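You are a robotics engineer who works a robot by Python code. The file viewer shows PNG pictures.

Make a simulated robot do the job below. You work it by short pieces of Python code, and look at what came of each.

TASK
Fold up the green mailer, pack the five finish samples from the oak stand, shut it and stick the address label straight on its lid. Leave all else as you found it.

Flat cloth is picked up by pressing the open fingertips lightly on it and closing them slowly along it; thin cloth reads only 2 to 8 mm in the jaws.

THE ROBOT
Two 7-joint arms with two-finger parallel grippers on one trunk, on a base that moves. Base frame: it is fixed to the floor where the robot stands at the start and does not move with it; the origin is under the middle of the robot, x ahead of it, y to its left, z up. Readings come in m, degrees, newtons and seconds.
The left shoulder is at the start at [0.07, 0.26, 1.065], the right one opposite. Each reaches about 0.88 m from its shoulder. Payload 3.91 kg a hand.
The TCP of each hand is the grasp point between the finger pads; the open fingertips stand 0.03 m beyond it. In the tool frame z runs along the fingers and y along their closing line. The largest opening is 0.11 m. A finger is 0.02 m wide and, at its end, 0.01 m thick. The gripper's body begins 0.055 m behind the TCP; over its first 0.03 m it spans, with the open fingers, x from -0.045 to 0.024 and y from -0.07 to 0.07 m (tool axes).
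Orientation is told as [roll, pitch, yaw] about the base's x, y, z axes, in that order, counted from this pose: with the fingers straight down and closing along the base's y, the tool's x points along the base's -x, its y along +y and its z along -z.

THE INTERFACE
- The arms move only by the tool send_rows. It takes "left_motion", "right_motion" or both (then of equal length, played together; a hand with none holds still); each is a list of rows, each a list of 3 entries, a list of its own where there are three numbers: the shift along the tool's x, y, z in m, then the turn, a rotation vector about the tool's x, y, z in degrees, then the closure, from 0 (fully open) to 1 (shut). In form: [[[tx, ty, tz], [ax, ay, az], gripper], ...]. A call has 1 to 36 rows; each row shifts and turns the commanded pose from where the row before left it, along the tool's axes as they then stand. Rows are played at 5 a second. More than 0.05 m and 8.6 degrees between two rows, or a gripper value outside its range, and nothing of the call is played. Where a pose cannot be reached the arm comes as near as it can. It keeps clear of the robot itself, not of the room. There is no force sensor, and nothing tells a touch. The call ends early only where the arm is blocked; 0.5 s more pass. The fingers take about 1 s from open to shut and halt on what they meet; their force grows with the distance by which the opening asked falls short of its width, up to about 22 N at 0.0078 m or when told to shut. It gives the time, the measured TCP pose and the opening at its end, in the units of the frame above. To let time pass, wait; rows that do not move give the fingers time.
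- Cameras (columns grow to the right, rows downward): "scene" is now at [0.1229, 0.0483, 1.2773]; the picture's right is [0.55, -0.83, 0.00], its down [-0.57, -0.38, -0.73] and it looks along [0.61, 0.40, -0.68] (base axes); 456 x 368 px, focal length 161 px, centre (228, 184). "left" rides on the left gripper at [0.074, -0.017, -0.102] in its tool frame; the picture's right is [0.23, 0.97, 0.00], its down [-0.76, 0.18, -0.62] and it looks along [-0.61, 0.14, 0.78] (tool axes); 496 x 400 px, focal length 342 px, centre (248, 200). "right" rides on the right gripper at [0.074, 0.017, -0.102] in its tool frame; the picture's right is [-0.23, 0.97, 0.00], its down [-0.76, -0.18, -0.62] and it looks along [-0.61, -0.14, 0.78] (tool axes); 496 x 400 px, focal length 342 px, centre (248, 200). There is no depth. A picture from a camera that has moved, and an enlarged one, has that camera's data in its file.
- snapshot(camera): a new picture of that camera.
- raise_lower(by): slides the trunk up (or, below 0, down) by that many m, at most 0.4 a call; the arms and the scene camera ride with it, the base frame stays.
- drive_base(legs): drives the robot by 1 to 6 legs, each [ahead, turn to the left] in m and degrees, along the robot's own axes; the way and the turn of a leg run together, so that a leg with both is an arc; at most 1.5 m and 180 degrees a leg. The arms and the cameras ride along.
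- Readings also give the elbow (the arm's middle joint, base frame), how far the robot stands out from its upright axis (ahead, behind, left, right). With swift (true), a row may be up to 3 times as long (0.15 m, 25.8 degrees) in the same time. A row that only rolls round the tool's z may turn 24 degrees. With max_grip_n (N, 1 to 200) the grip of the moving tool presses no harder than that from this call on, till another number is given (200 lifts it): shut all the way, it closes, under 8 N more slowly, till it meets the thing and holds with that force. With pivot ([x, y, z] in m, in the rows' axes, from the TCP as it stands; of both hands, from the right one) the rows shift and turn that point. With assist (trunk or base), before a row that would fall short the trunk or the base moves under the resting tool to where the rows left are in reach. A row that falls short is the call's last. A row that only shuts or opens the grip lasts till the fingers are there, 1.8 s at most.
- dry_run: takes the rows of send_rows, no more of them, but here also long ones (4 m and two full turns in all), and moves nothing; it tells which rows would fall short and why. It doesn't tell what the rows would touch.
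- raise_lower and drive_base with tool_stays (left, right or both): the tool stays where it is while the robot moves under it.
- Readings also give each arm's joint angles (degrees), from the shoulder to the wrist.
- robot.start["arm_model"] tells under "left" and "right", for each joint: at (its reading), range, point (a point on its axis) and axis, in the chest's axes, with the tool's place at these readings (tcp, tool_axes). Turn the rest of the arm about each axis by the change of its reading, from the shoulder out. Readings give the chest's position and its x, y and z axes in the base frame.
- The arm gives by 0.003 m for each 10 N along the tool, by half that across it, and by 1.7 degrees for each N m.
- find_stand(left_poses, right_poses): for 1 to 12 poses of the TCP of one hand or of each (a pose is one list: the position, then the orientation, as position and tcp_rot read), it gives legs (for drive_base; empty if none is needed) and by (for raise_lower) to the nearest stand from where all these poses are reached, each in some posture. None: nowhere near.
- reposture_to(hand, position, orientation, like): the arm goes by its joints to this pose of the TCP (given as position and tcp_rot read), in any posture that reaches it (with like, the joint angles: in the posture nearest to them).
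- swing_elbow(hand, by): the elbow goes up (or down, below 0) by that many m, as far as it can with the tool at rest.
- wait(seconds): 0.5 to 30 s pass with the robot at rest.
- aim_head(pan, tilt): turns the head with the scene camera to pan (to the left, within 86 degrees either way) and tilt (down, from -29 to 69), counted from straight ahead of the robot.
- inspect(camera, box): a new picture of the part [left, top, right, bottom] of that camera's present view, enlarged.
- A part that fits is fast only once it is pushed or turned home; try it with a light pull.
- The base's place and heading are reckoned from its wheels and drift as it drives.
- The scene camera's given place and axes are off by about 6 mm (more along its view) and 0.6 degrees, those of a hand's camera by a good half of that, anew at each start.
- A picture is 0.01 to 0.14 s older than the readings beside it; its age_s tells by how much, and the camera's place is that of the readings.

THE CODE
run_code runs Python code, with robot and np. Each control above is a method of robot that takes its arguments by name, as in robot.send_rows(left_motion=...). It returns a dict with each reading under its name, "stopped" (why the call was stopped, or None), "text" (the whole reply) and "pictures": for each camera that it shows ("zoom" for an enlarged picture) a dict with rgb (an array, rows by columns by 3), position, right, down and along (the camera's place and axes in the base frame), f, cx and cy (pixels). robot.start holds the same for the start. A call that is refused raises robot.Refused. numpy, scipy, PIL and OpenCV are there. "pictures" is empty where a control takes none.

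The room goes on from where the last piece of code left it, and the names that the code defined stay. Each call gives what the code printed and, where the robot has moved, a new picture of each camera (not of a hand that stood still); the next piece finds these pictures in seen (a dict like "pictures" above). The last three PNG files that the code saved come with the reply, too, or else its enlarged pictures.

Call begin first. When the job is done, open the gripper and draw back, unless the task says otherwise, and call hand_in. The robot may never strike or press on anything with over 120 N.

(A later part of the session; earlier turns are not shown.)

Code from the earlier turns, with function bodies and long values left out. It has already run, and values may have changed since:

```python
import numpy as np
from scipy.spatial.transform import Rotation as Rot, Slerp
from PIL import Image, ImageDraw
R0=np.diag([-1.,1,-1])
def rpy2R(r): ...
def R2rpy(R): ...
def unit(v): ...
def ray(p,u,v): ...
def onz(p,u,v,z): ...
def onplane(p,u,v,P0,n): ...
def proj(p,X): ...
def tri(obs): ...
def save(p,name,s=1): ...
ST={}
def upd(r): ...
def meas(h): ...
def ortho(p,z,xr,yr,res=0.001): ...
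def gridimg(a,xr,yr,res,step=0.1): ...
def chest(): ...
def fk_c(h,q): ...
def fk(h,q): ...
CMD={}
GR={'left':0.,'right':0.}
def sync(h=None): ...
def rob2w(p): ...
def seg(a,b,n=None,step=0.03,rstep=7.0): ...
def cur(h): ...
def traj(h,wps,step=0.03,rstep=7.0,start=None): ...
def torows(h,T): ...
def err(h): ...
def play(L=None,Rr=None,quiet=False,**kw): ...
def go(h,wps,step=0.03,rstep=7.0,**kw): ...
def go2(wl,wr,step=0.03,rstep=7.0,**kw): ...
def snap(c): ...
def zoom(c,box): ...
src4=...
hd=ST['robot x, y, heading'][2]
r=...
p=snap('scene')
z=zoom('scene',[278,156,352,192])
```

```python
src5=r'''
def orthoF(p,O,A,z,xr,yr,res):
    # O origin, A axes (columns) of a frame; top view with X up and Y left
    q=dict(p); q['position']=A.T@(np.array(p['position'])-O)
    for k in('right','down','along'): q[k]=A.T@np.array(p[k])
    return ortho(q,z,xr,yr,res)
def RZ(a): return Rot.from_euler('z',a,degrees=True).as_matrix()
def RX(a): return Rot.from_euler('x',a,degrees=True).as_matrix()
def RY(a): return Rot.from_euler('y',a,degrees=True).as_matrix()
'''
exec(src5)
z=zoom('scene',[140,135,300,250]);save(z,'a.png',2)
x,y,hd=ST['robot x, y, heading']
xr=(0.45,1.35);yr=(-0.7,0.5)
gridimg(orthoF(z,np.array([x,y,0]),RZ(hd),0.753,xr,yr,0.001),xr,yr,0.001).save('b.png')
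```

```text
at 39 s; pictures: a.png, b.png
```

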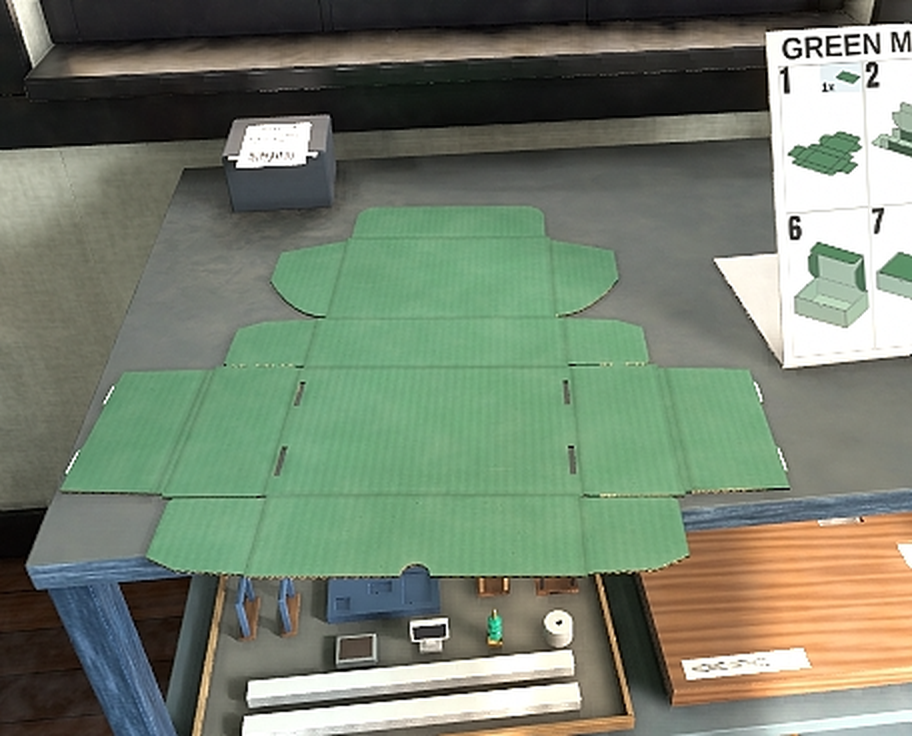

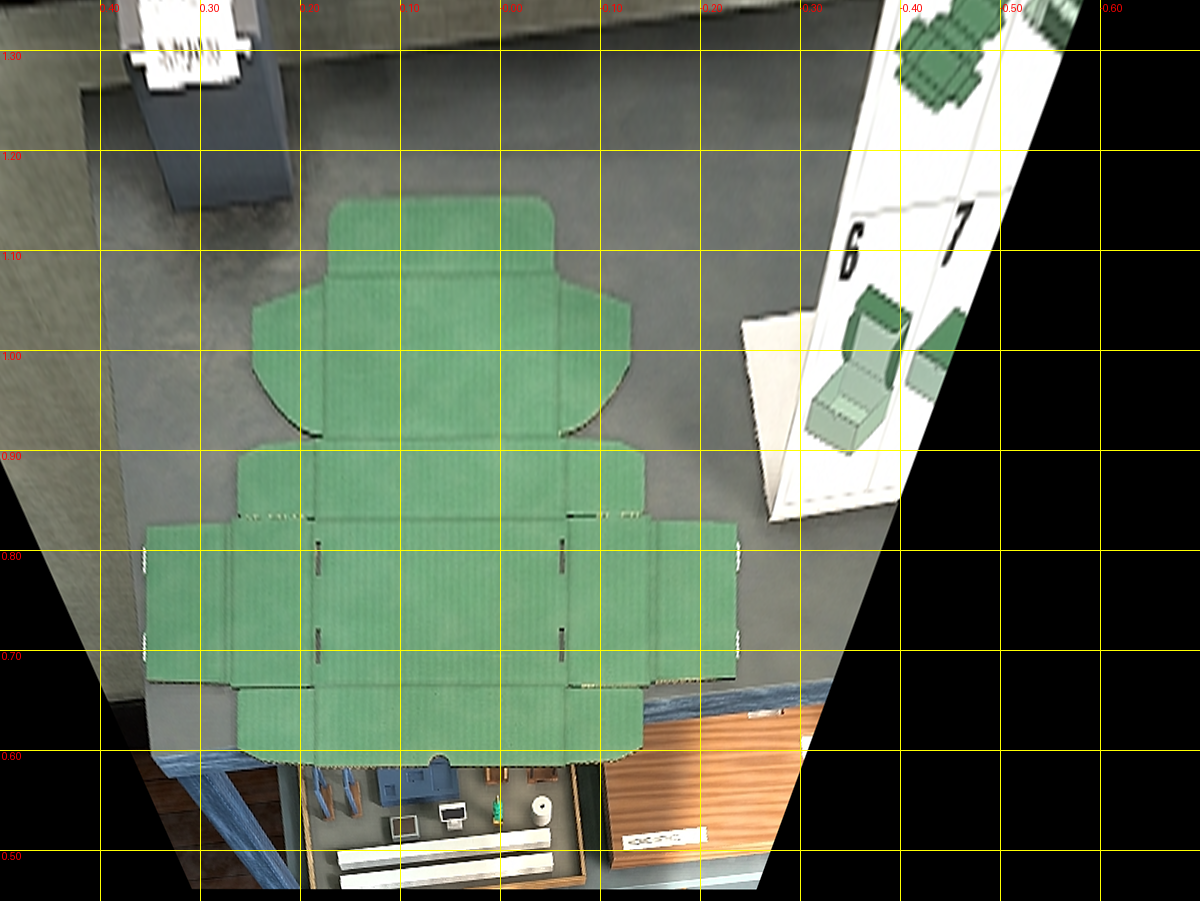

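```python
r=upd(robot.drive_base(legs=[[0,15],[0.23,0],[0,-15]])); sync()
r=upd(robot.aim_head(pan=0,tilt=48))
print(r['text'])
x,y,hd=ST['robot x, y, heading']
z=zoom('scene',[108,80,348,275]);save(z,'a.png',2)
xr=(0.25,1.1);yr=(-0.5,0.5)
gridimg(orthoF(z,np.array([x,y,0]),RZ(hd),0.753,xr,yr,0.001),xr,yr,0.001).save('b.png')
```

```text
time_s: 44.4
left_position: [0.4227, 0.0107, 1.0795]
left_tcp_rot: [0.0, 0.0, 73.0]
left_gripper_width: 0.1101
left_joint angles: [158.1, 43.2, -132.0, 116.7, -81.4, 44.9, 118.9]
left_elbow: [0.3298, -0.223, 1.329]
right_position: [1.1636, 0.1727, 1.0782]
right_tcp_rot: [-0.1, -0.1, 162.6]
right_gripper_width: 0.1098
right_joint angles: [163.3, 44.9, -141.3, 115.0, -81.3, 44.3, 81.0]
right_elbow: [1.3232, -0.0236, 1.3283]
trunk travel left (down, up): [-0.575, 0.365]
robot x, y, heading: [0.864, -0.3046, 102.7]
stands out: [0.464, 0.284, 0.582, 0.597]
chest position: [0.861, -0.3046, 1.0656]
chest axes: [[-0.2205, 0.9754, -0.0001], [-0.9754, -0.2205, 0.0], [0.0, 0.0001, 1.0]]
head pan, tilt: [0.0, 48.0]
at 44 s; pictures: scene, right, left, a.png, b.png
```

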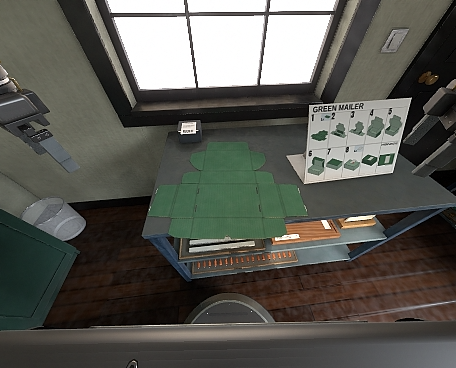

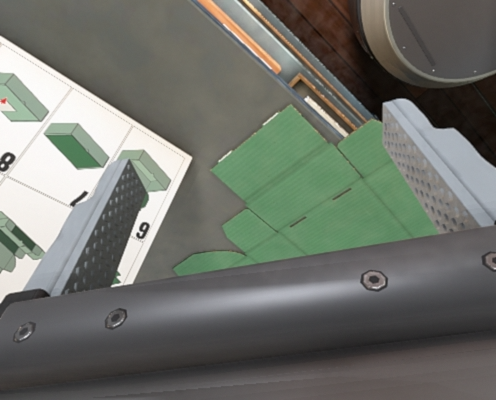

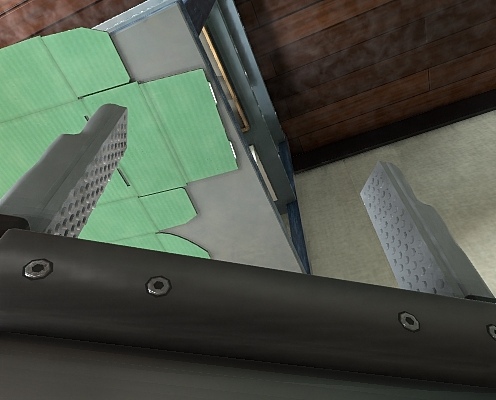

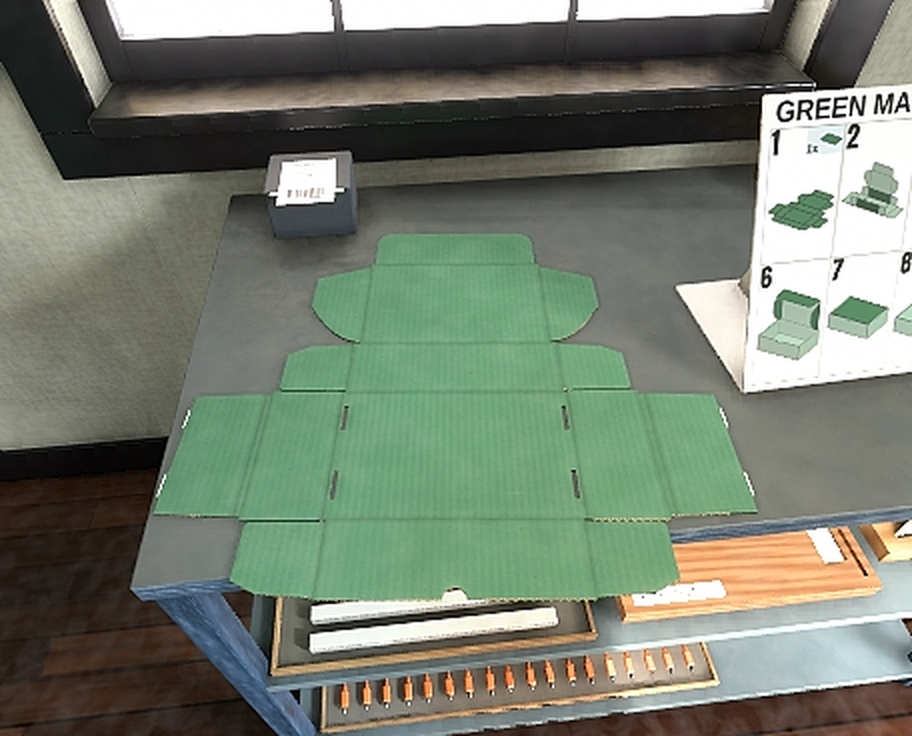

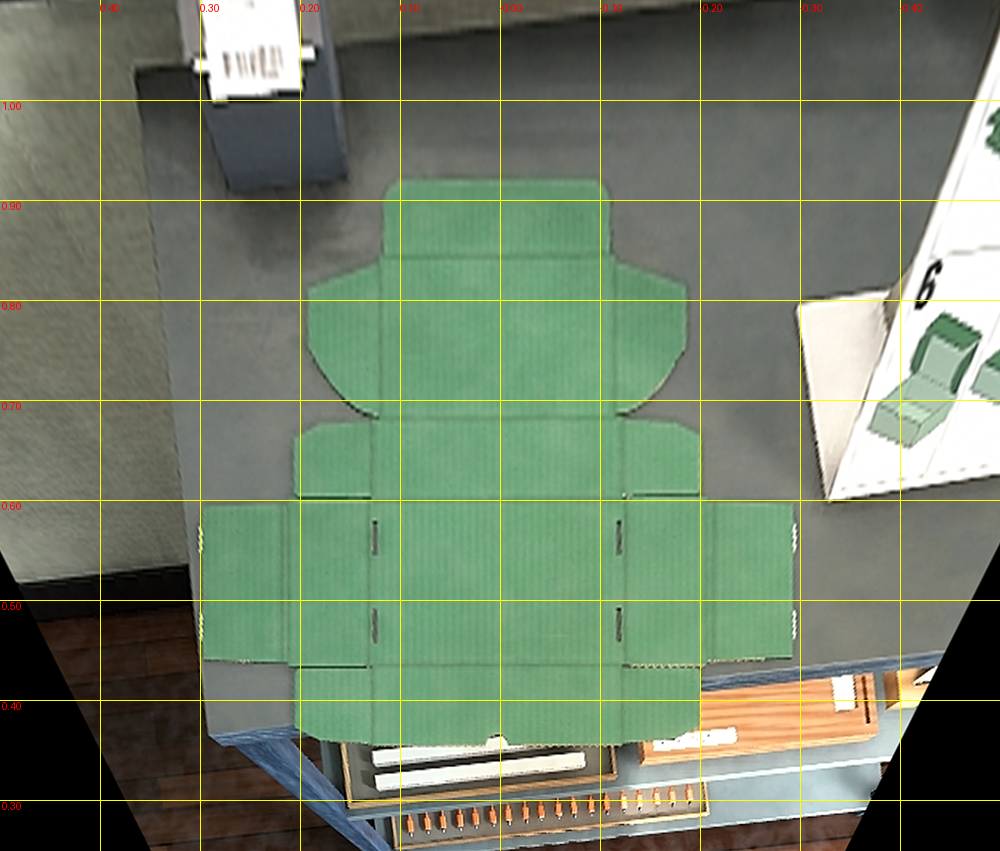

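```python
x,y,hd=ST['robot x, y, heading']
FO=np.array([x,y,0.]);FA=RZ(hd)
src6=r'''
def meas(h): return FA.T@(np.array(ST[h+'_position'])-FO),FA.T@rpy2R(ST[h+'_tcp_rot'])
def chest(): return FA.T@(np.array(ST['chest position'])-FO),FA.T@np.array(ST['chest axes']).T
def toB(p,R): return [float(v) for v in FO+FA@np.array(p)],[float(v) for v in R2rpy(FA@R)]
CAL={c:(np.zeros(3),np.zeros(3)) for c in('left','right','scene')}
def cvp(p,c):
    q=dict(p); q['cam']=c
    q['pos0']=FA.T@(np.array(p['position'])-FO)
    M=np.stack([FA.T@np.array(p[k]) for k in('right','down','along')],1)
    U,_,Vt=np.linalg.svd(M); q['M0']=U@Vt
    return applycal(q)
def applycal(q,cal=None):
    t,w=cal if cal is not None else CAL[q['cam']]
    q=dict(q); M=q['M0']@Rot.from_rotvec(w).as_matrix()
    q['position']=q['pos0']+q['M0']@t; q['right'],q['down'],q['along']=M.T
    return q
def snap(c): return cvp(robot.snapshot(camera=c)['pictures'][c],c)
def zoom(c,box): return cvp(robot.inspect(camera=c,box=[int(round(b)) for b in box])['pictures']['zoom'],c)
def TR(yaw=0,pitch=0,roll=0): return RZ(yaw)@RY(pitch)@RX(roll)@R0
def dry(h,wps,step=0.03,rstep=7.0,T=None):
    T=T or traj(h,wps,step,rstep)
    if len(T)>36:
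        idx=np.unique(np.round(np.linspace(0,len(T)-1,36)).astype(int)); T=[T[i] for i in idx]
    r=robot.dry_run(**{h+'_motion':torows(h,T)}); print(h,'dry:',r['text']); return r
def repost(h,p,R,like=None):
    a,b=toB(p,R); kw={'like':[float(v) for v in like]} if like is not None else {}
    r=upd(robot.reposture_to(hand=h,position=a,orientation=b,**kw)); CMD[h]=(np.array(p,float),R.copy())
    e=err(h); print(h,'repost err',np.round(e[0]*1000,1),np.round(e[1],1),ST[h+'_joint angles'],r['stopped']); return r
'''
exec(src6); sync()
for h in CMD: print(CMD[h][0],R2rpy(CMD[h][1]))
dry('left',[([0.45,0.15,0.95],TR(-30)),([0.55,0.1,0.95],TR(-90)),([0.6,0.1,0.95],TR(-150))])
dry('right',[([0.45,-0.15,0.95],TR(30)),([0.55,-0.1,0.95],TR(90)),([0.6,-0.1,0.95],TR(150))])
```

```text
[0.4046 0.3612 1.0795] [  0.    0.  -29.7]
[ 0.3998 -0.3972  1.0782] [-0.1 -0.1 59.9]
left dry: every row is in reach
right dry: every row is in reach
at 44 s; pictures: scene
```

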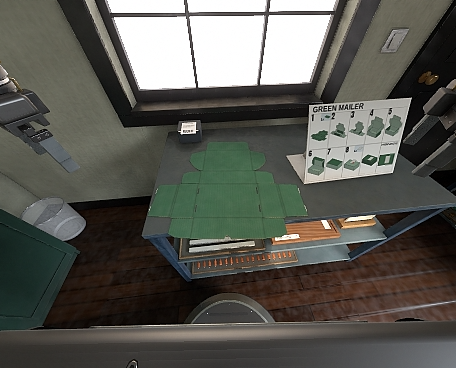

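```python
VIEWS={'left':[],'right':[]}
poses=[([0.48,0.10,0.95],-10,0),([0.60,0.10,0.93],-20,15),([0.53,0.12,0.88],-60,10),([0.52,0.12,0.95],-90,10),([0.58,0.0,0.90],-120,10),([0.62,0.08,0.94],-165,10)]
for h,s in(('left',1),('right',-1)):
    for p,yw,pt in poses:
        r=go(h,[([p[0],s*p[1],p[2]],TR(s*yw,pt))])
        upd(robot.wait(seconds=0.5))
        q=snap(h); q['tcp']=meas(h); VIEWS[h].append(q)
    go(h,[([0.5,s*0.15,1.0],TR(-s*90)),([0.42,s*0.33,1.03],TR(-s*60))])
for h in VIEWS:
    a=[np.asarray(q['rgb']) for q in VIEWS[h]]
    Image.fromarray(np.vstack([np.hstack(a[:3]),np.hstack(a[3:])]).astype(np.uint8)).save(h+'.png')
```

```text
left err mm [-3.2 -1.4  1.3] deg [-0.2  0.1 -0.1] w 0.1101 q [121.9, 14.0, -106.3, 106.9, -72.7, 27.3, 172.5]
left err mm [-1.7 -1.   0.5] deg [-0.   0.2 -0.2] w 0.1101 q [117.9, -13.0, -147.3, 53.2, -70.5, 68.6, 123.6]
left err mm [-1.  -2.  -1.3] deg [-0.2  0.1 -0.3] w 0.1101 q [120.0, 3.0, -127.7, 91.7, -63.6, 33.4, 112.5]
left err mm [-0.  -0.5  1.5] deg [-0.2  0.1 -0.3] w 0.1101 q [131.6, 2.7, -128.7, 97.1, -61.3, 37.1, 86.1]
left err mm [-5.  -3.5  0.7] deg [ 0.1  0.3 -0. ] w 0.1101 q [118.7, -15.2, -127.1, 69.1, -66.4, 35.6, 51.1]
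left err mm [-2.7 -2.5 -0.2] deg [-0.1  0.1 -0.2] w 0.1101 q [123.8, -1.0, -129.0, 77.7, -58.5, 31.2, 3.1]
left err mm [-2.1 -1.7 -1.7] deg [-0.3 -0.1 -0.1] w 0.1101 q [147.7, 43.7, -125.0, 121.6, -76.9, 37.7, 99.6]
right err mm [-1.8 -1.   1.8] deg [-0.   0.1 -0.3] w 0.1098 q [123.8, 14.4, -109.1, 107.3, -70.6, 28.3, 172.6]
right err mm [-1.5  3.2  0.9] deg [ 0.1 -0.1 -0. ] w 0.1098 q [117.5, -12.3, -146.3, 52.8, -72.5, 67.6, 122.1]
right err mm [-2.9  0.2  1.8] deg [0.  0.1 0.2] w 0.1098 q [121.1, 3.5, -128.8, 92.9, -62.4, 33.8, 113.1]
right err mm [0.4 0.4 1.3] deg [0.1 0.2 0.1] w 0.1098 q [130.2, 4.0, -126.6, 96.8, -64.6, 36.0, 84.6]
right err mm [-0.9  1.3  1.6] deg [0.3 0.1 0.2] w 0.1098 q [118.9, -13.8, -126.6, 70.2, -66.4, 34.6, 50.8]
right err mm [-1.8 -0.6  0.5] deg [ 0.1  0.2 -0.2] w 0.1098 q [123.6, 0.0, -128.6, 78.1, -59.3, 30.7, 2.6]
right err mm [-2.5 -0.2  1. ] deg [ 0.1  0.  -0.2] w 0.1098 q [148.0, 44.3, -125.4, 121.2, -77.9, 37.6, 98.4]
at 82 s; pictures: scene, right, left, left.png, right.png
```

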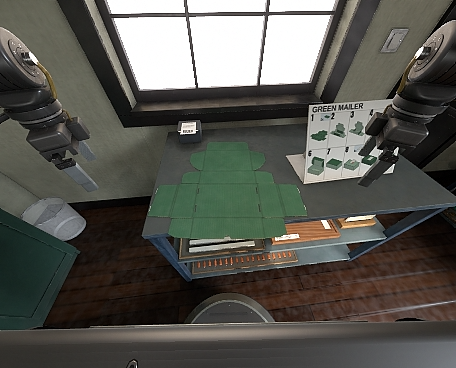

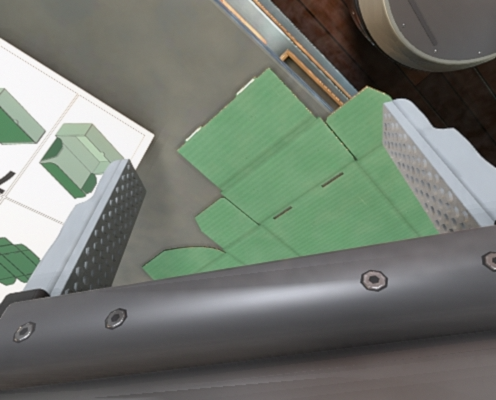

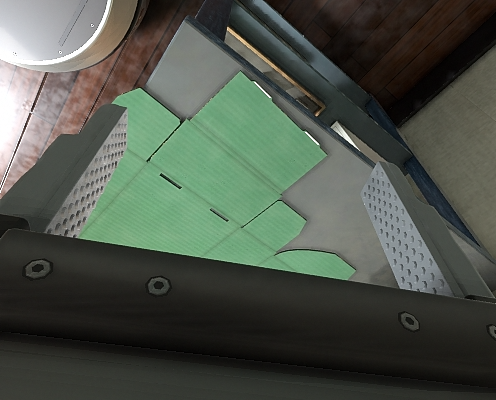

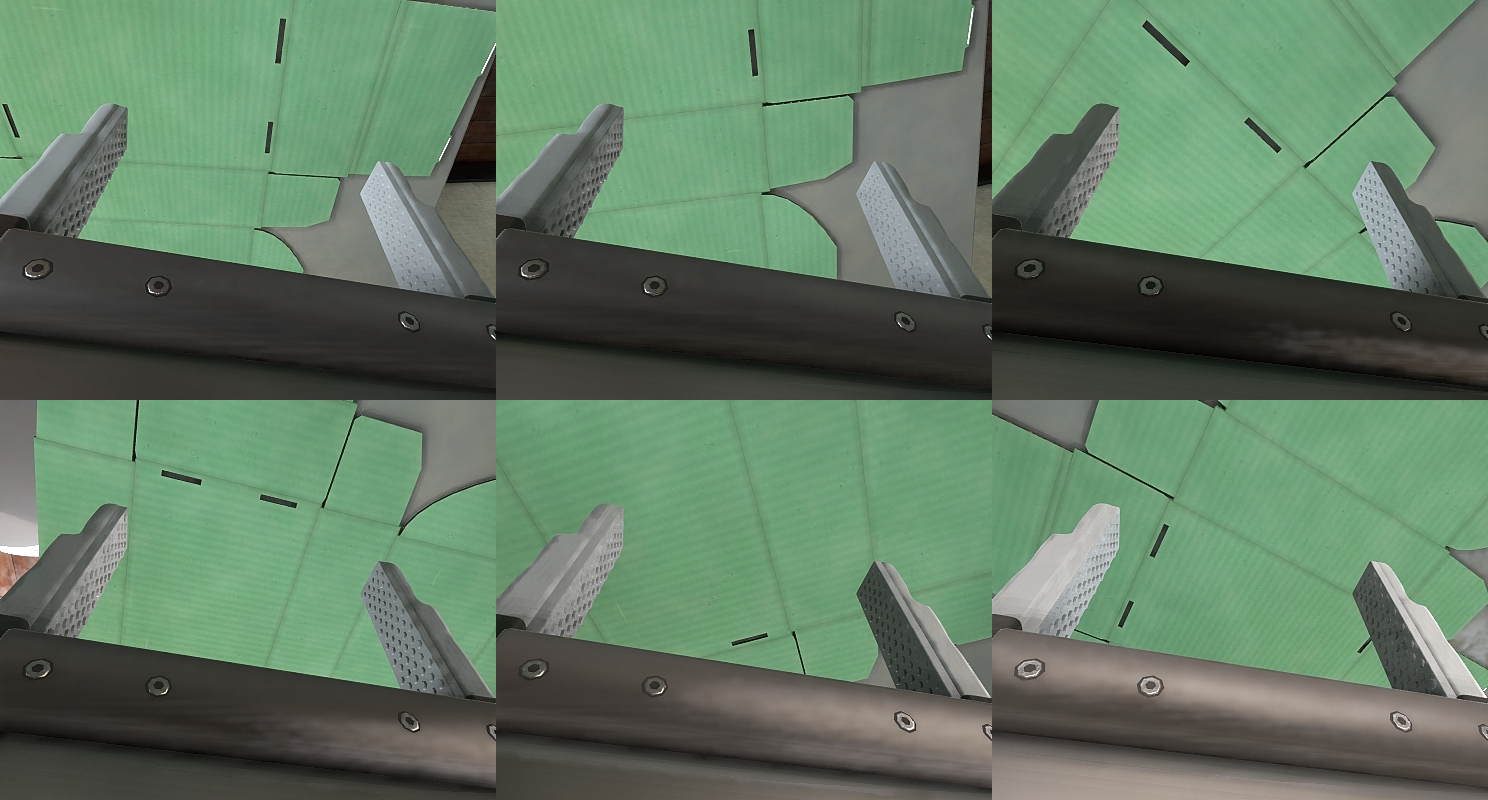

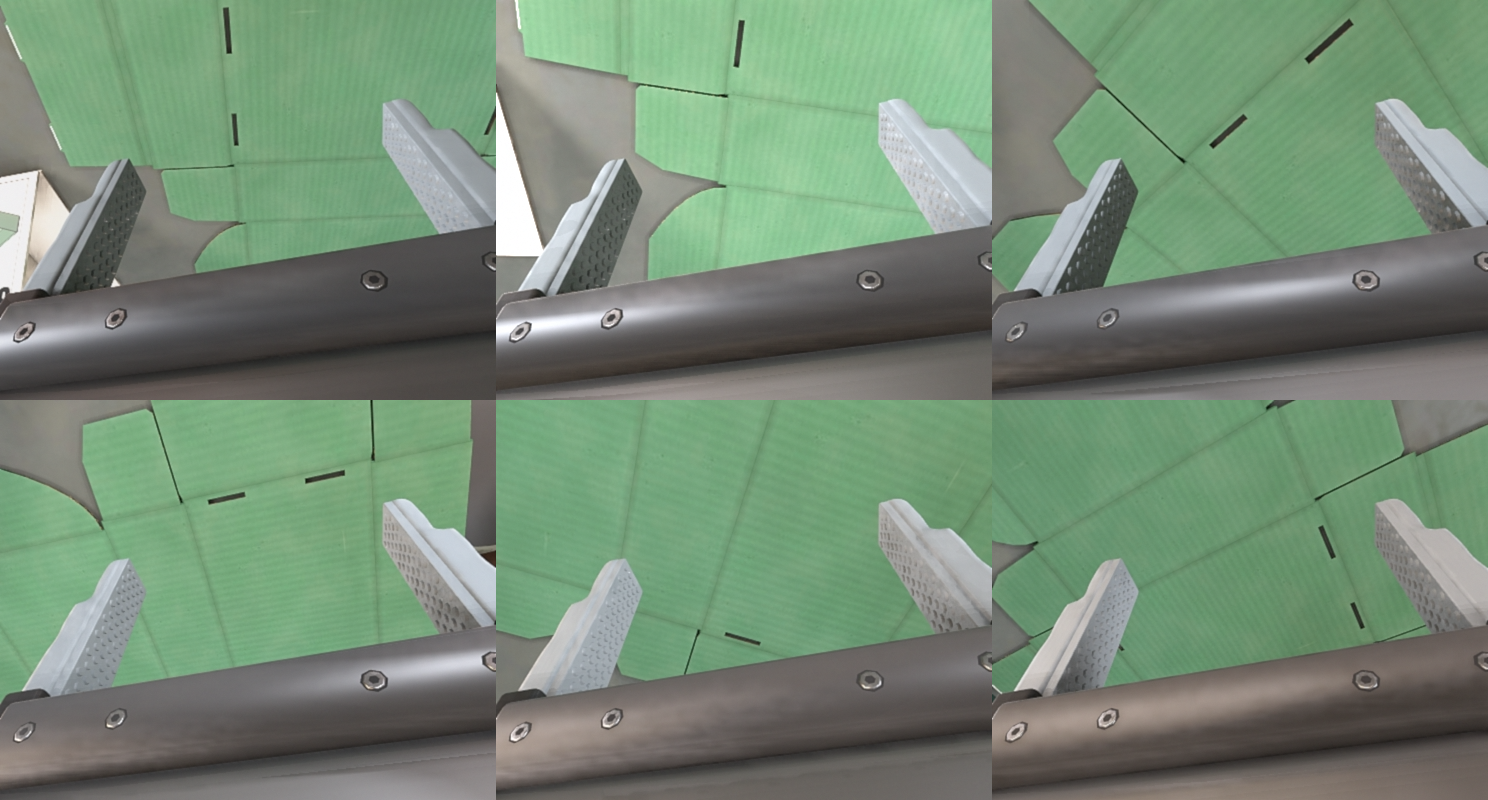

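```python
import cv2
from scipy.optimize import least_squares
sc=zoom('scene',[135,130,315,250]); 
VM={}
for h,polys in {'left':[[(0,195),(55,130),(105,98),(133,105),(133,155),(85,235),(400,282),(355,195),(378,155),(400,160),(445,205),(496,285),(496,400),(0,400)]],
                'right':[[(0,290),(75,200),(108,155),(133,155),(152,192),(112,280),(435,228),(378,145),(378,98),(410,95),(460,125),(496,160),(496,400),(0,400)]]}.items():
    m=np.full((400,496),255,np.uint8); cv2.fillPoly(m,[np.array(p,np.int32) for p in polys],0); VM[h]=m
def green(rgb):
    a=np.asarray(rgb).astype(np.float32); g=a[...,1]-(a[...,0]+a[...,2])/2
    ref=np.percentile(g[g>15],50) if (g>15).sum()>50 else 50
    return np.clip((g/ref-0.15)/0.6,0,1)
def patch(q,c,z,w=0.025,res=0.0005):
    xs=c[0]+np.arange(-w,w+1e-9,res); ys=c[1]+np.arange(-w,w+1e-9,res)
    X,Y=np.meshgrid(xs,ys,indexing='ij'); D=np.stack([X,Y,np.full_like(X,z)],-1)-q['position']
    zz=D@q['along']; U=(q['cx']+q['f']*(D@q['right'])/zz-0.5).astype(np.float32); V=(q['cy']+q['f']*(D@q['down'])/zz-0.5).astype(np.float32)
    if 'g' not in q: q['g']=green(q['rgb'])
    m=VM.get(q['cam'],np.full(q['g'].shape,255,np.uint8))
    return cv2.remap(q['g'],U,V,cv2.INTER_LINEAR),cv2.remap(m,U,V,cv2.INTER_NEAREST)
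# slot centres by blob centroid
slots=[(0.475,0.125),(0.563,0.125),(0.475,-0.119),(0.563,-0.119)]
obs=[]
allv=[sc]+VIEWS['left']+VIEWS['right']
for vi,q in enumerate(allv):
    for si,c in enumerate(slots):
        g,m=patch(q,c,0.753,0.035)
        n,lab,st,cen=cv2.connectedComponentsWithStats(((g<0.5)&(m>0)).astype(np.uint8))
        for k in range(1,n):
            if 55<st[k,3]<80 and 5<st[k,2]<18:
                mk=cv2.dilate((lab==k).astype(np.uint8),np.ones((5,5)))>0
                if (m[mk]==0).any(): continue
                w=(1-g)*mk; I,J=np.indices(g.shape)
                P=np.array([c[0]-0.035+0.0005*(w*I).sum()/w.sum(),c[1]-0.035+0.0005*(w*J).sum()/w.sum(),0.753])
                obs.append((vi,si,proj(q,P))); print(vi,q['cam'],si,P[:2],st[k,2:4]*0.5)
```

```text
0 scene 0 [0.4746 0.126 ] [ 4.5 31.5]
0 scene 1 [0.562  0.1262] [ 4.  31.5]
0 scene 2 [ 0.4752 -0.1177] [ 4.5 32.5]
0 scene 3 [ 0.563  -0.1177] [ 4. 31.]
1 left 0 [0.4729 0.126 ] [ 4.5 34. ]
1 left 1 [0.5605 0.1246] [ 4.5 33. ]
1 left 3 [ 0.5565 -0.1206] [ 4.5 33.5]
2 left 1 [0.5563 0.1232] [ 5. 34.]
3 left 0 [0.4719 0.1189] [ 5. 34.]
3 left 1 [0.5597 0.1173] [ 5. 34.]
4 left 0 [0.4689 0.1172] [ 5.  33.5]
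4 left 1 [0.5561 0.1158] [ 4.5 33. ]
5 left 3 [ 0.5482 -0.1282] [ 4.  33.5]
6 left 0 [0.4589 0.1174] [ 4.5 33.5]
6 left 1 [0.5464 0.116 ] [ 4.5 33.5]
7 right 2 [ 0.4688 -0.1176] [ 4.5 33.5]
7 right 3 [ 0.5571 -0.1188] [ 4. 33.]
8 right 3 [ 0.55   -0.1175] [ 4.5 33.5]
9 right 2 [ 0.4621 -0.114 ] [ 4.5 34. ]
9 right 3 [ 0.5505 -0.1149] [ 4.5 33.5]
10 right 2 [ 0.461  -0.1143] [ 4.  32.5]
10 right 3 [ 0.5484 -0.1151] [ 4.5 33. ]
11 right 1 [0.5469 0.1262] [ 4.  32.5]
12 right 2 [ 0.455 -0.12 ] [ 4.5 30.5]
12 right 3 [ 0.5426 -0.1209] [ 4. 30.]
at 82 s; pictures: 083_zoom.png
```

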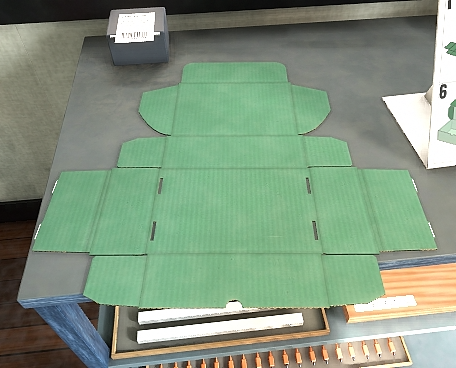

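```python
cams=['left','right','scene']
def BA(obs,pts0,z0=0.753):
    nP=len(pts0); nV=len(allv)
    def unpack(x):
        cal={c:(x[6*i:6*i+3],x[6*i+3:6*i+6]) for i,c in enumerate(cams)}
        return cal,x[18],x[19:19+2*nP].reshape(-1,2),x[19+2*nP:].reshape(-1,3)
    def res(x):
        cal,z,P,dv=unpack(x); Q=[applycal(q,cal[q['cam']]) for q in allv]; r=[]
        for vi,si,uv in obs: r+=list((proj(Q[vi],np.array([*P[si],z])-dv[vi])-uv)/0.5)
        for c in cams:
            s=1 if c=='scene' else 0.6
            r+=list(cal[c][0]/(0.005*s))+list(cal[c][1]/np.radians(0.5*s))
        r+=list(dv.ravel()/0.0007)
        return np.array(r)
    x0=np.r_[np.zeros(18),z0,np.array(pts0).ravel(),np.zeros(3*nV)]
    s=least_squares(res,x0,loss='soft_l1',x_scale=0.001)
    cov=np.linalg.inv(s.jac.T@s.jac)
    print('rms',np.sqrt(np.mean(s.fun[:2*len(obs)]**2))*0.5,'z',s.x[18],'+-',np.sqrt(cov[18,18]))
    return unpack(s.x)
cal,zt,P,dv=BA(obs,slots)
print(P)
Q=[applycal(q,cal[q['cam']]) for q in allv]
for q,d in zip(Q,dv): q['position']=q['position']+d
# more features, matched against the scene picture
cx_,cy_=P.mean(0)
feats=[(cx_+dx,cy_+s*dy) for s in(1,-1) for dx,dy in[(0.083,0.127),(-0.083,0.127),(0.083,0.205),(-0.083,0.205),(0.15,0.2),(0.167,0.13),(0.078,0.293),(-0.078,0.293),(0.24,0.188)]]
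obs2=list(obs);pts=list(P)
for c in feats:
    L=[]
    for vi,q in enumerate(Q):
        g,m=patch(q,c,zt,0.016)
        if (m>0).all(): L.append((vi,g))
    if len(L)<3: continue
    ref=cv2.GaussianBlur(L[1][1],(0,0),2); o=[]
    for vi,g in L:
        try:
            cc,W=cv2.findTransformECC(ref,cv2.GaussianBlur(g,(0,0),2),np.eye(2,3,dtype=np.float32),cv2.MOTION_TRANSLATION,(3,100,1e-5),None,1)
        except Exception as e: continue
        if cc>0.85: o.append((vi,len(pts),proj(Q[vi],[c[0]+W[1,2]*0.0005,c[1]+W[0,2]*0.0005,zt])))
    if len(o)>=3: obs2+=o; pts.append(np.array(c))
print(len(obs2),len(pts))
cal,zt,P,dv=BA(obs2,pts,zt)
for c in cams: print(c,cal[c][0]*1000,np.degrees(cal[c][1]))
print(P[:4],P[:4].mean(0)); print(np.round(dv*1000,1))
```

```text
rms 0.11334648261351024 z 0.7621618765790855 +- 0.0022636185018444213
[[ 0.4662  0.1214]
 [ 0.5516  0.1202]
 [ 0.4637 -0.1181]
 [ 0.5488 -0.1192]]
51 10
rms 0.17282680741641576 z 0.7615526404532931 +- 0.0022906145926147514
left [-3.1925 -1.8195 -4.4519] [ 0.1842  0.1343 -0.1125]
right [-2.8832 -0.8389 -1.8694] [0.1662 0.0663 0.3542]
scene [ 0.9331  0.5779 -1.6118] [-0.3104  0.2896  0.802 ]
[[ 0.466   0.1213]
 [ 0.5515  0.1202]
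 [ 0.463  -0.118 ]
 [ 0.5484 -0.1193]] [0.5072 0.0011]
[[-0.  -0.   0. ]
 [-0.2 -0.9 -0.2]
 [ 0.  -0.1 -0.4]
 [-1.1  0.4 -0.2]
 [ 0.3 -0.8  0.3]
 [ 0.2 -0.3  0.2]
 [ 0.2 -0.3  0.4]
 [-1.2  0.7 -0.8]
 [ 0.4 -0.2 -0.1]
 [-0.   0.4 -0.6]
 [-0.2  0.1  0.4]
 [ 0.1  0.4  0.2]
 [ 0.7  0.4  0.5]]
at 82 s; pictures: none, as the robot has not moved
```

```python
for c in cams: CAL[c]=cal[c]
def mark(q,pts,name=None,s=2,col=(255,0,0),lines=(),im=None):
    if im is None:
        im=Image.fromarray(np.asarray(q['rgb']).astype(np.uint8)); im=im.resize((int(im.width*s),int(im.height*s)),Image.LANCZOS)
    d=ImageDraw.Draw(im)
    for X in pts:
        u,v=proj(q,X)*s; d.ellipse([u-3,v-3,u+3,v+3],outline=col)
    for l in lines:
        if all((np.array(X)-q['position'])@q['along']>0.01 for X in l): d.line([tuple(proj(q,X)*s) for X in l],fill=col)
    if name: im.save(name)
    return im
r=go('left',[([0.45,0.10,0.92],TR(-90,0,0))])
r=go('right',[([0.45,-0.10,0.92],TR(90,0,0))])
for h in('left','right'):
    p,R=meas(h); w=ST[h+'_gripper_width']/2
    tips=[p+R@np.array([a,b*w,0.03]) for a in(-0.01,0.01) for b in(-1,1)]+[p+R@np.array([0.01,b*(w+0.01),0.03]) for b in(-1,1)]
    z1=zoom(h,[60,90,184,200]); z2=zoom(h,[330,90,454,200])
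    a=mark(z1,tips,s=1.5); b=mark(z2,tips,s=1.5)
    Image.fromarray(np.hstack([np.array(a),np.array(b)])).save(h+'.png')
z=zoom('scene',[160,60,300,190]);save(z,'a.png',2.5)
```

```text
left err mm [-2.  -2.1  2.5] deg [ 0.   0.2 -0.3] w 0.1101 q [126.1, 12.3, -115.8, 115.4, -59.2, 25.0, 101.5]
right err mm [-2.6  0.   0.9] deg [ 0.1  0.2 -0.2] w 0.1098 q [125.9, 13.5, -115.5, 116.2, -60.0, 24.4, 101.5]
at 87 s; pictures: scene, right, left, left.png, right.png, a.png
```

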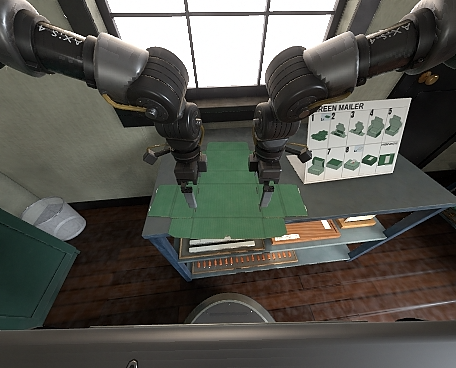

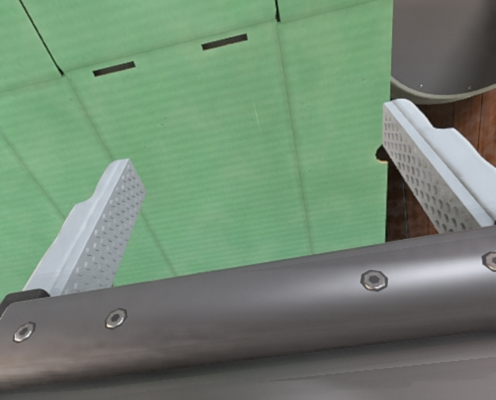

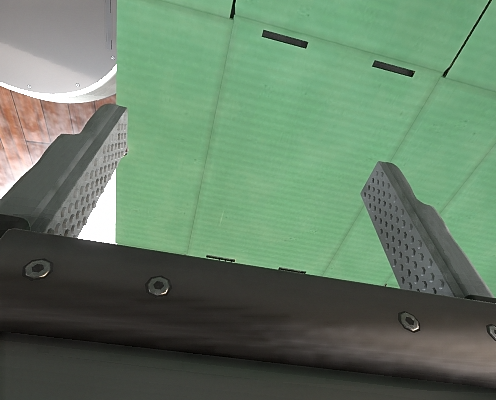

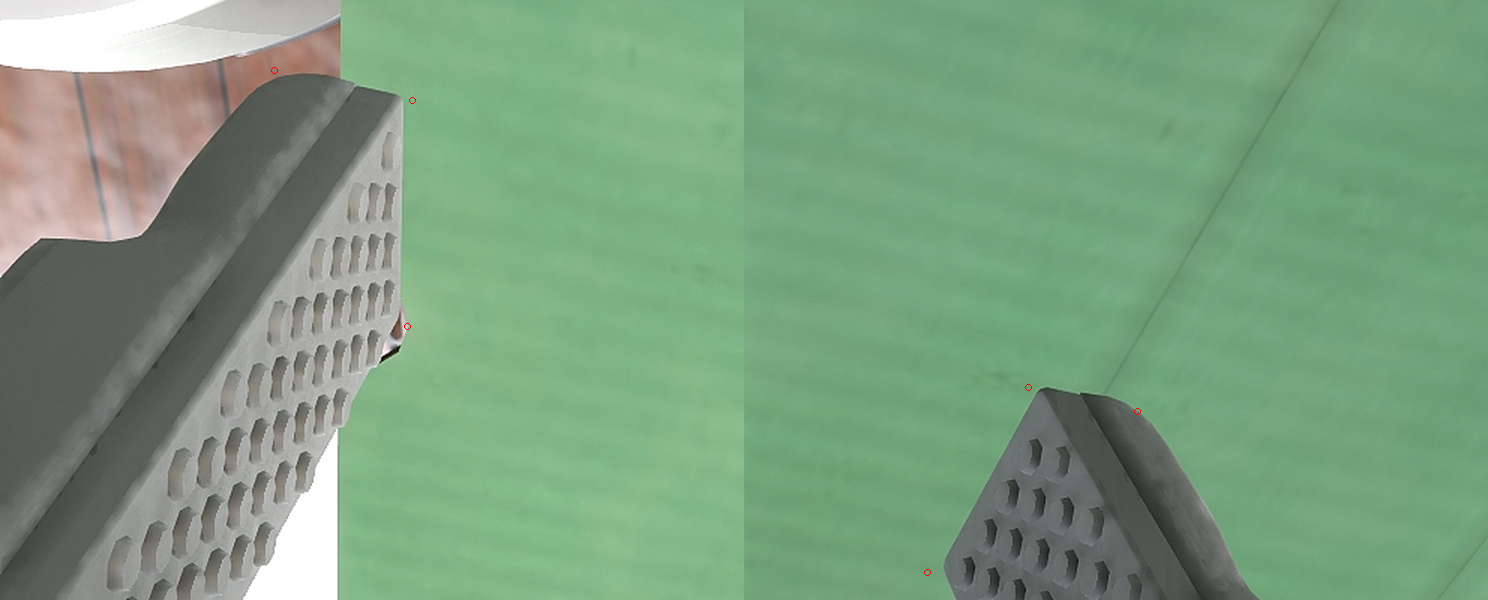

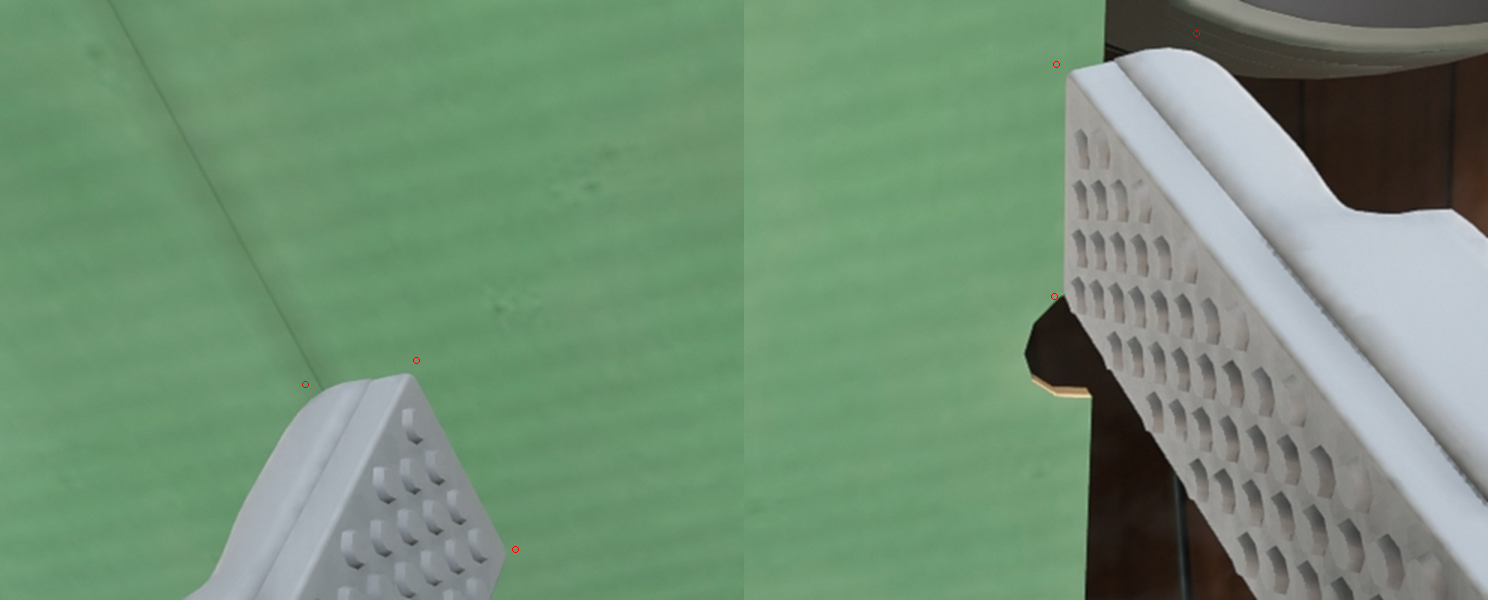

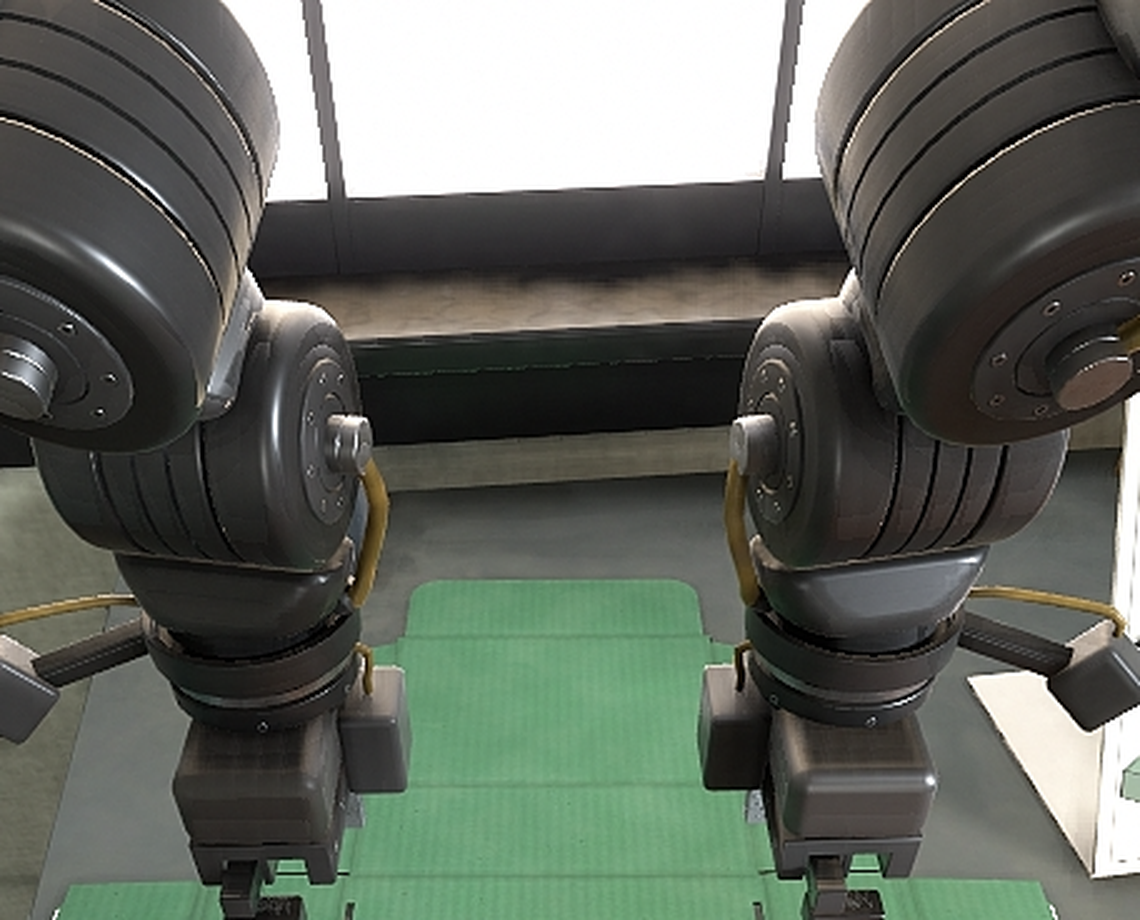

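```python
TIP={'left':[((0.01,-1),0,(403,97)),((0.01,1),1,(1043-744,386)),((-0.01,1),1,(943-744,570))],
     'right':[((0.01,-1),0,(411,373)),((-0.01,-1),0,(505,553)),((0.01,1),1,(1067-744,73))]}
tipobs=[]
for h in TIP:
    q=VIEWS[h][3]; p,R=q['tcp']
    for (a,b),zi,(u,v) in TIP[h]:
        zz=(z1,z2)[zi]; uv=np.array([(u/1.5-zz['cx'])/zz['f']*342+248,(v/1.5-zz['cy'])/zz['f']*342+200])
        # nominal mount
        sg=-1 if h=='left' else 1
        tipobs.append((h,np.array([a,b*0.055,0.03]),uv))
MOUNT={}
for h in VIEWS:
    ts=[q['tcp'][1].T@(q['pos0']-q['tcp'][0]) for q in VIEWS[h]]; Ms=Rot.from_matrix([q['tcp'][1].T@q['M0'] for q in VIEWS[h]])
    print(h,np.mean(ts,0),np.std(ts,0),np.degrees((Ms*Ms.mean().inv()).magnitude()))
    MOUNT[h]={'cam':h,'pos0':np.mean(ts,0),'M0':Ms.mean().as_matrix(),'f':342.,'cx':248.,'cy':200.}
def BA(obs,pts0,z0=0.753):
    nP=len(pts0); nV=len(allv)
    def unpack(x):
        cal={c:(x[6*i:6*i+3],x[6*i+3:6*i+6]) for i,c in enumerate(cams)}
        return cal,x[18],x[19:19+2*nP].reshape(-1,2),x[19+2*nP:].reshape(-1,3)
    def res(x):
        cal,z,P,dv=unpack(x); Q=[applycal(q,cal[q['cam']]) for q in allv]; r=[]
        for vi,si,uv in obs: r+=list((proj(Q[vi],np.array([*P[si],z])-dv[vi])-uv)/0.4)
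        for h,X,uv in tipobs: r+=list((proj(applycal(MOUNT[h],cal[h]),X)-uv)/1.0)
        for c in cams:
            s=1 if c=='scene' else 0.6
            r+=list(cal[c][0]/(0.005*s))+list(cal[c][1]/np.radians(0.5*s))
        r+=list(dv.ravel()/0.0007)
        return np.array(r)
    x0=np.r_[np.zeros(18),z0,np.array(pts0).ravel(),np.zeros(3*nV)]
    s=least_squares(res,x0,loss='soft_l1',x_scale=0.001)
    cov=np.linalg.inv(s.jac.T@s.jac)
    print('rms',np.sqrt(np.mean(s.fun[:2*len(obs)]**2))*0.4,'z',s.x[18],'+-',np.sqrt(cov[18,18]),s.fun[2*len(obs):2*len(obs)+12].round(1))
    return unpack(s.x)
cal,zt,P,dv=BA(obs2,pts,zt)
for c in cams: print(c,cal[c][0]*1000,np.degrees(cal[c][1])); CAL[c]=cal[c]
print(P[:4],P[:4].mean(0))
# remove the standing offset between my commanded pose and the robot's
CMD['left']=(CMD['left'][0]+np.array([-2.3,-1.8,0.4])/1000,RZ(-0.2)@RY(0.15)@RX(-0.1)@CMD['left'][1])
CMD['right']=(CMD['right'][0]+np.array([-1.7,0.4,1.2])/1000,RZ(-0.1)@RY(0.1)@RX(0.1)@CMD['right'][1])
go2([([0.50,0.10,0.82],TR(-90),1.0)],[([0.42,-0.25,0.95],TR(90),1.0)])
for z in np.arange(0.768,0.7535,-0.002):
    go('left',[([0.50,0.10,z+0.03],)],quiet=True)
    p,R=meas('left'); print(round(z,4),p-[0,0,0.03],fk('left',ST['left_joint angles'])[0]-[0,0,0.03])
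go('left',[([0.50,0.10,0.80],)])
```

```text
left [ 0.0747 -0.0173 -0.1015] [0.0009 0.0012 0.001 ] [0.0488 0.1267 0.0734 0.2148 0.0694 0.0932]
right [ 0.0733  0.0171 -0.1024] [0.0006 0.0005 0.0012] [0.171  0.196  0.0918 0.0895 0.1135 0.1114]
rms 0.14943428096152986 z 0.759964524937866 +- 0.0009645304127039771 [ 0.9 -0.1 -0.3  0.2 -0.8  0.8 -0.4 -0.4  0.7  1.4 -0.2 -0.7]
left [-3.3027 -1.0714 -1.5251] [ 0.4321  0.1259 -0.0261]
right [-3.3605 -2.2151 -0.0835] [0.0915 0.1592 0.3917]
scene [0.8676 0.603  0.9288] [-0.3976  0.3171  0.8539]
[[ 0.4666  0.121 ]
 [ 0.5518  0.1197]
 [ 0.4631 -0.1179]
 [ 0.5483 -0.1192]] [0.5075 0.0009]
left err mm [-0.3 -0.2  1.5] deg [-0.2  0.1 -0.2] w 0.0 q [113.9, 9.1, -123.7, 104.6, -55.7, 15.8, 93.1]
right err mm [ 0.8 -0.2  1.6] deg [ 0.3 -0.1 -0. ] w 0.0 q [135.9, 35.9, -122.4, 128.8, -64.8, 26.2, 88.4]
0.768 [0.4994 0.1003 0.768 ] [0.5    0.0995 0.7675]
0.766 [0.4993 0.1007 0.7669] [0.4994 0.0995 0.7662]
0.764 [0.5008 0.1002 0.7647] [0.4993 0.0996 0.7635]
0.762 [0.5007 0.1002 0.7627] [0.4996 0.0991 0.7619]
0.76 [0.5006 0.1002 0.7627] [0.4988 0.1008 0.7625]
0.758 [0.5007 0.1001 0.7626] [0.4993 0.1009 0.7631]
0.756 [0.5006 0.1001 0.7626] [0.4992 0.1008 0.7627]
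0.754 [0.5006 0.1001 0.7626] [0.4991 0.1013 0.7628]
left err mm [0.2 0.8 2.4] deg [-0.1  0.  -0.1] w 0.0 q [111.4, 9.0, -124.0, 103.6, -55.7, 13.7, 92.4]
at 93 s; pictures: scene, right, left
```

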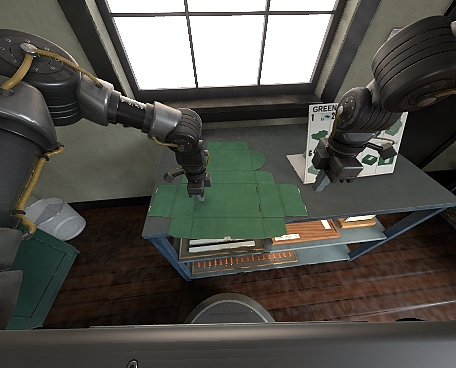

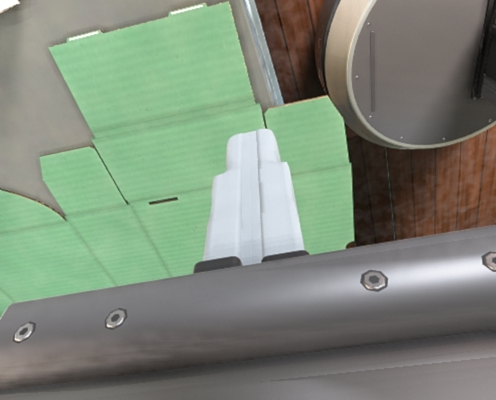

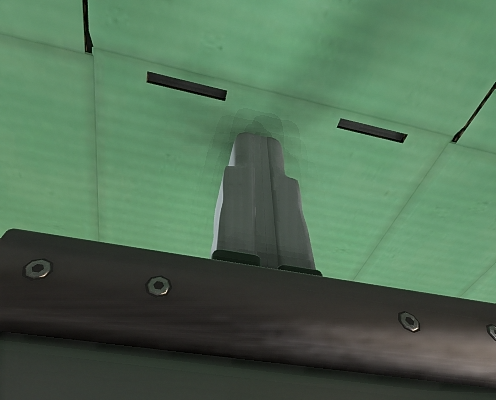

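```python
go('left',[([0.45,0.2,0.92],)])
Q=[applycal(q) for q in allv]
for q,d in zip(Q,dv): q['position']=q['position']+d
c0=P[:4].mean(0); v=(P[1]+P[3]-P[0]-P[2]); u=(P[0]+P[1]-P[2]-P[3])
print(np.degrees(np.arctan2(v[1],v[0])),np.degrees(np.arctan2(u[1],u[0]))-90)
BX=np.array([c0[0],c0[1],-0.83])
def mosaic(Q,B,z,xr,yr,res):
    acc=0;W=0
    for q in Q:
        a=orthoF(q,np.array([B[0],B[1],0]),RZ(B[2]),z,xr,yr,res).astype(float)
        m=VM.get(q['cam'],np.full(q['rgb'].shape[:2],255,np.uint8)).copy(); m[:3]=0;m[:,:3]=0;m[:,-3:]=0;m[-3:]=0
        mm=orthoF(dict(q,rgb=m),np.array([B[0],B[1],0]),RZ(B[2]),z,xr,yr,res)>250
        w=mm*(0.02 if q['cam']=='scene' else 1.)
        acc=acc+a*w[...,None];W=W+w
    return (acc/np.maximum(W,1e-6)[...,None]).astype(np.uint8)
xr=(-0.18,0.42);yr=(-0.31,0.31)
a=mosaic(Q,BX,zt,xr,yr,0.0005)
im=Image.fromarray(a);d=ImageDraw.Draw(im)
for x in np.arange(-0.15,0.42,0.05): d.line([(0,(xr[1]-x)/0.0005),(15,(xr[1]-x)/0.0005)],fill=(255,255,0)); d.text((16,(xr[1]-x)/0.0005),'%.2f'%x)
for y in np.arange(-0.3,0.31,0.05): d.line([((yr[1]-y)/0.0005,0),((yr[1]-y)/0.0005,15)],fill=(255,255,0)); d.text(((yr[1]-y)/0.0005,16),'%.2f'%y)
im.save('a.png')
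```

```text
left err mm [-0.1  1.1  1. ] deg [-0.2  0.  -0.1] w 0.0 q [129.5, 26.1, -122.4, 121.9, -60.3, 22.9, 91.6]
-0.8525507476558024 -0.8359135573725212
at 94 s; pictures: scene, left, a.png
```

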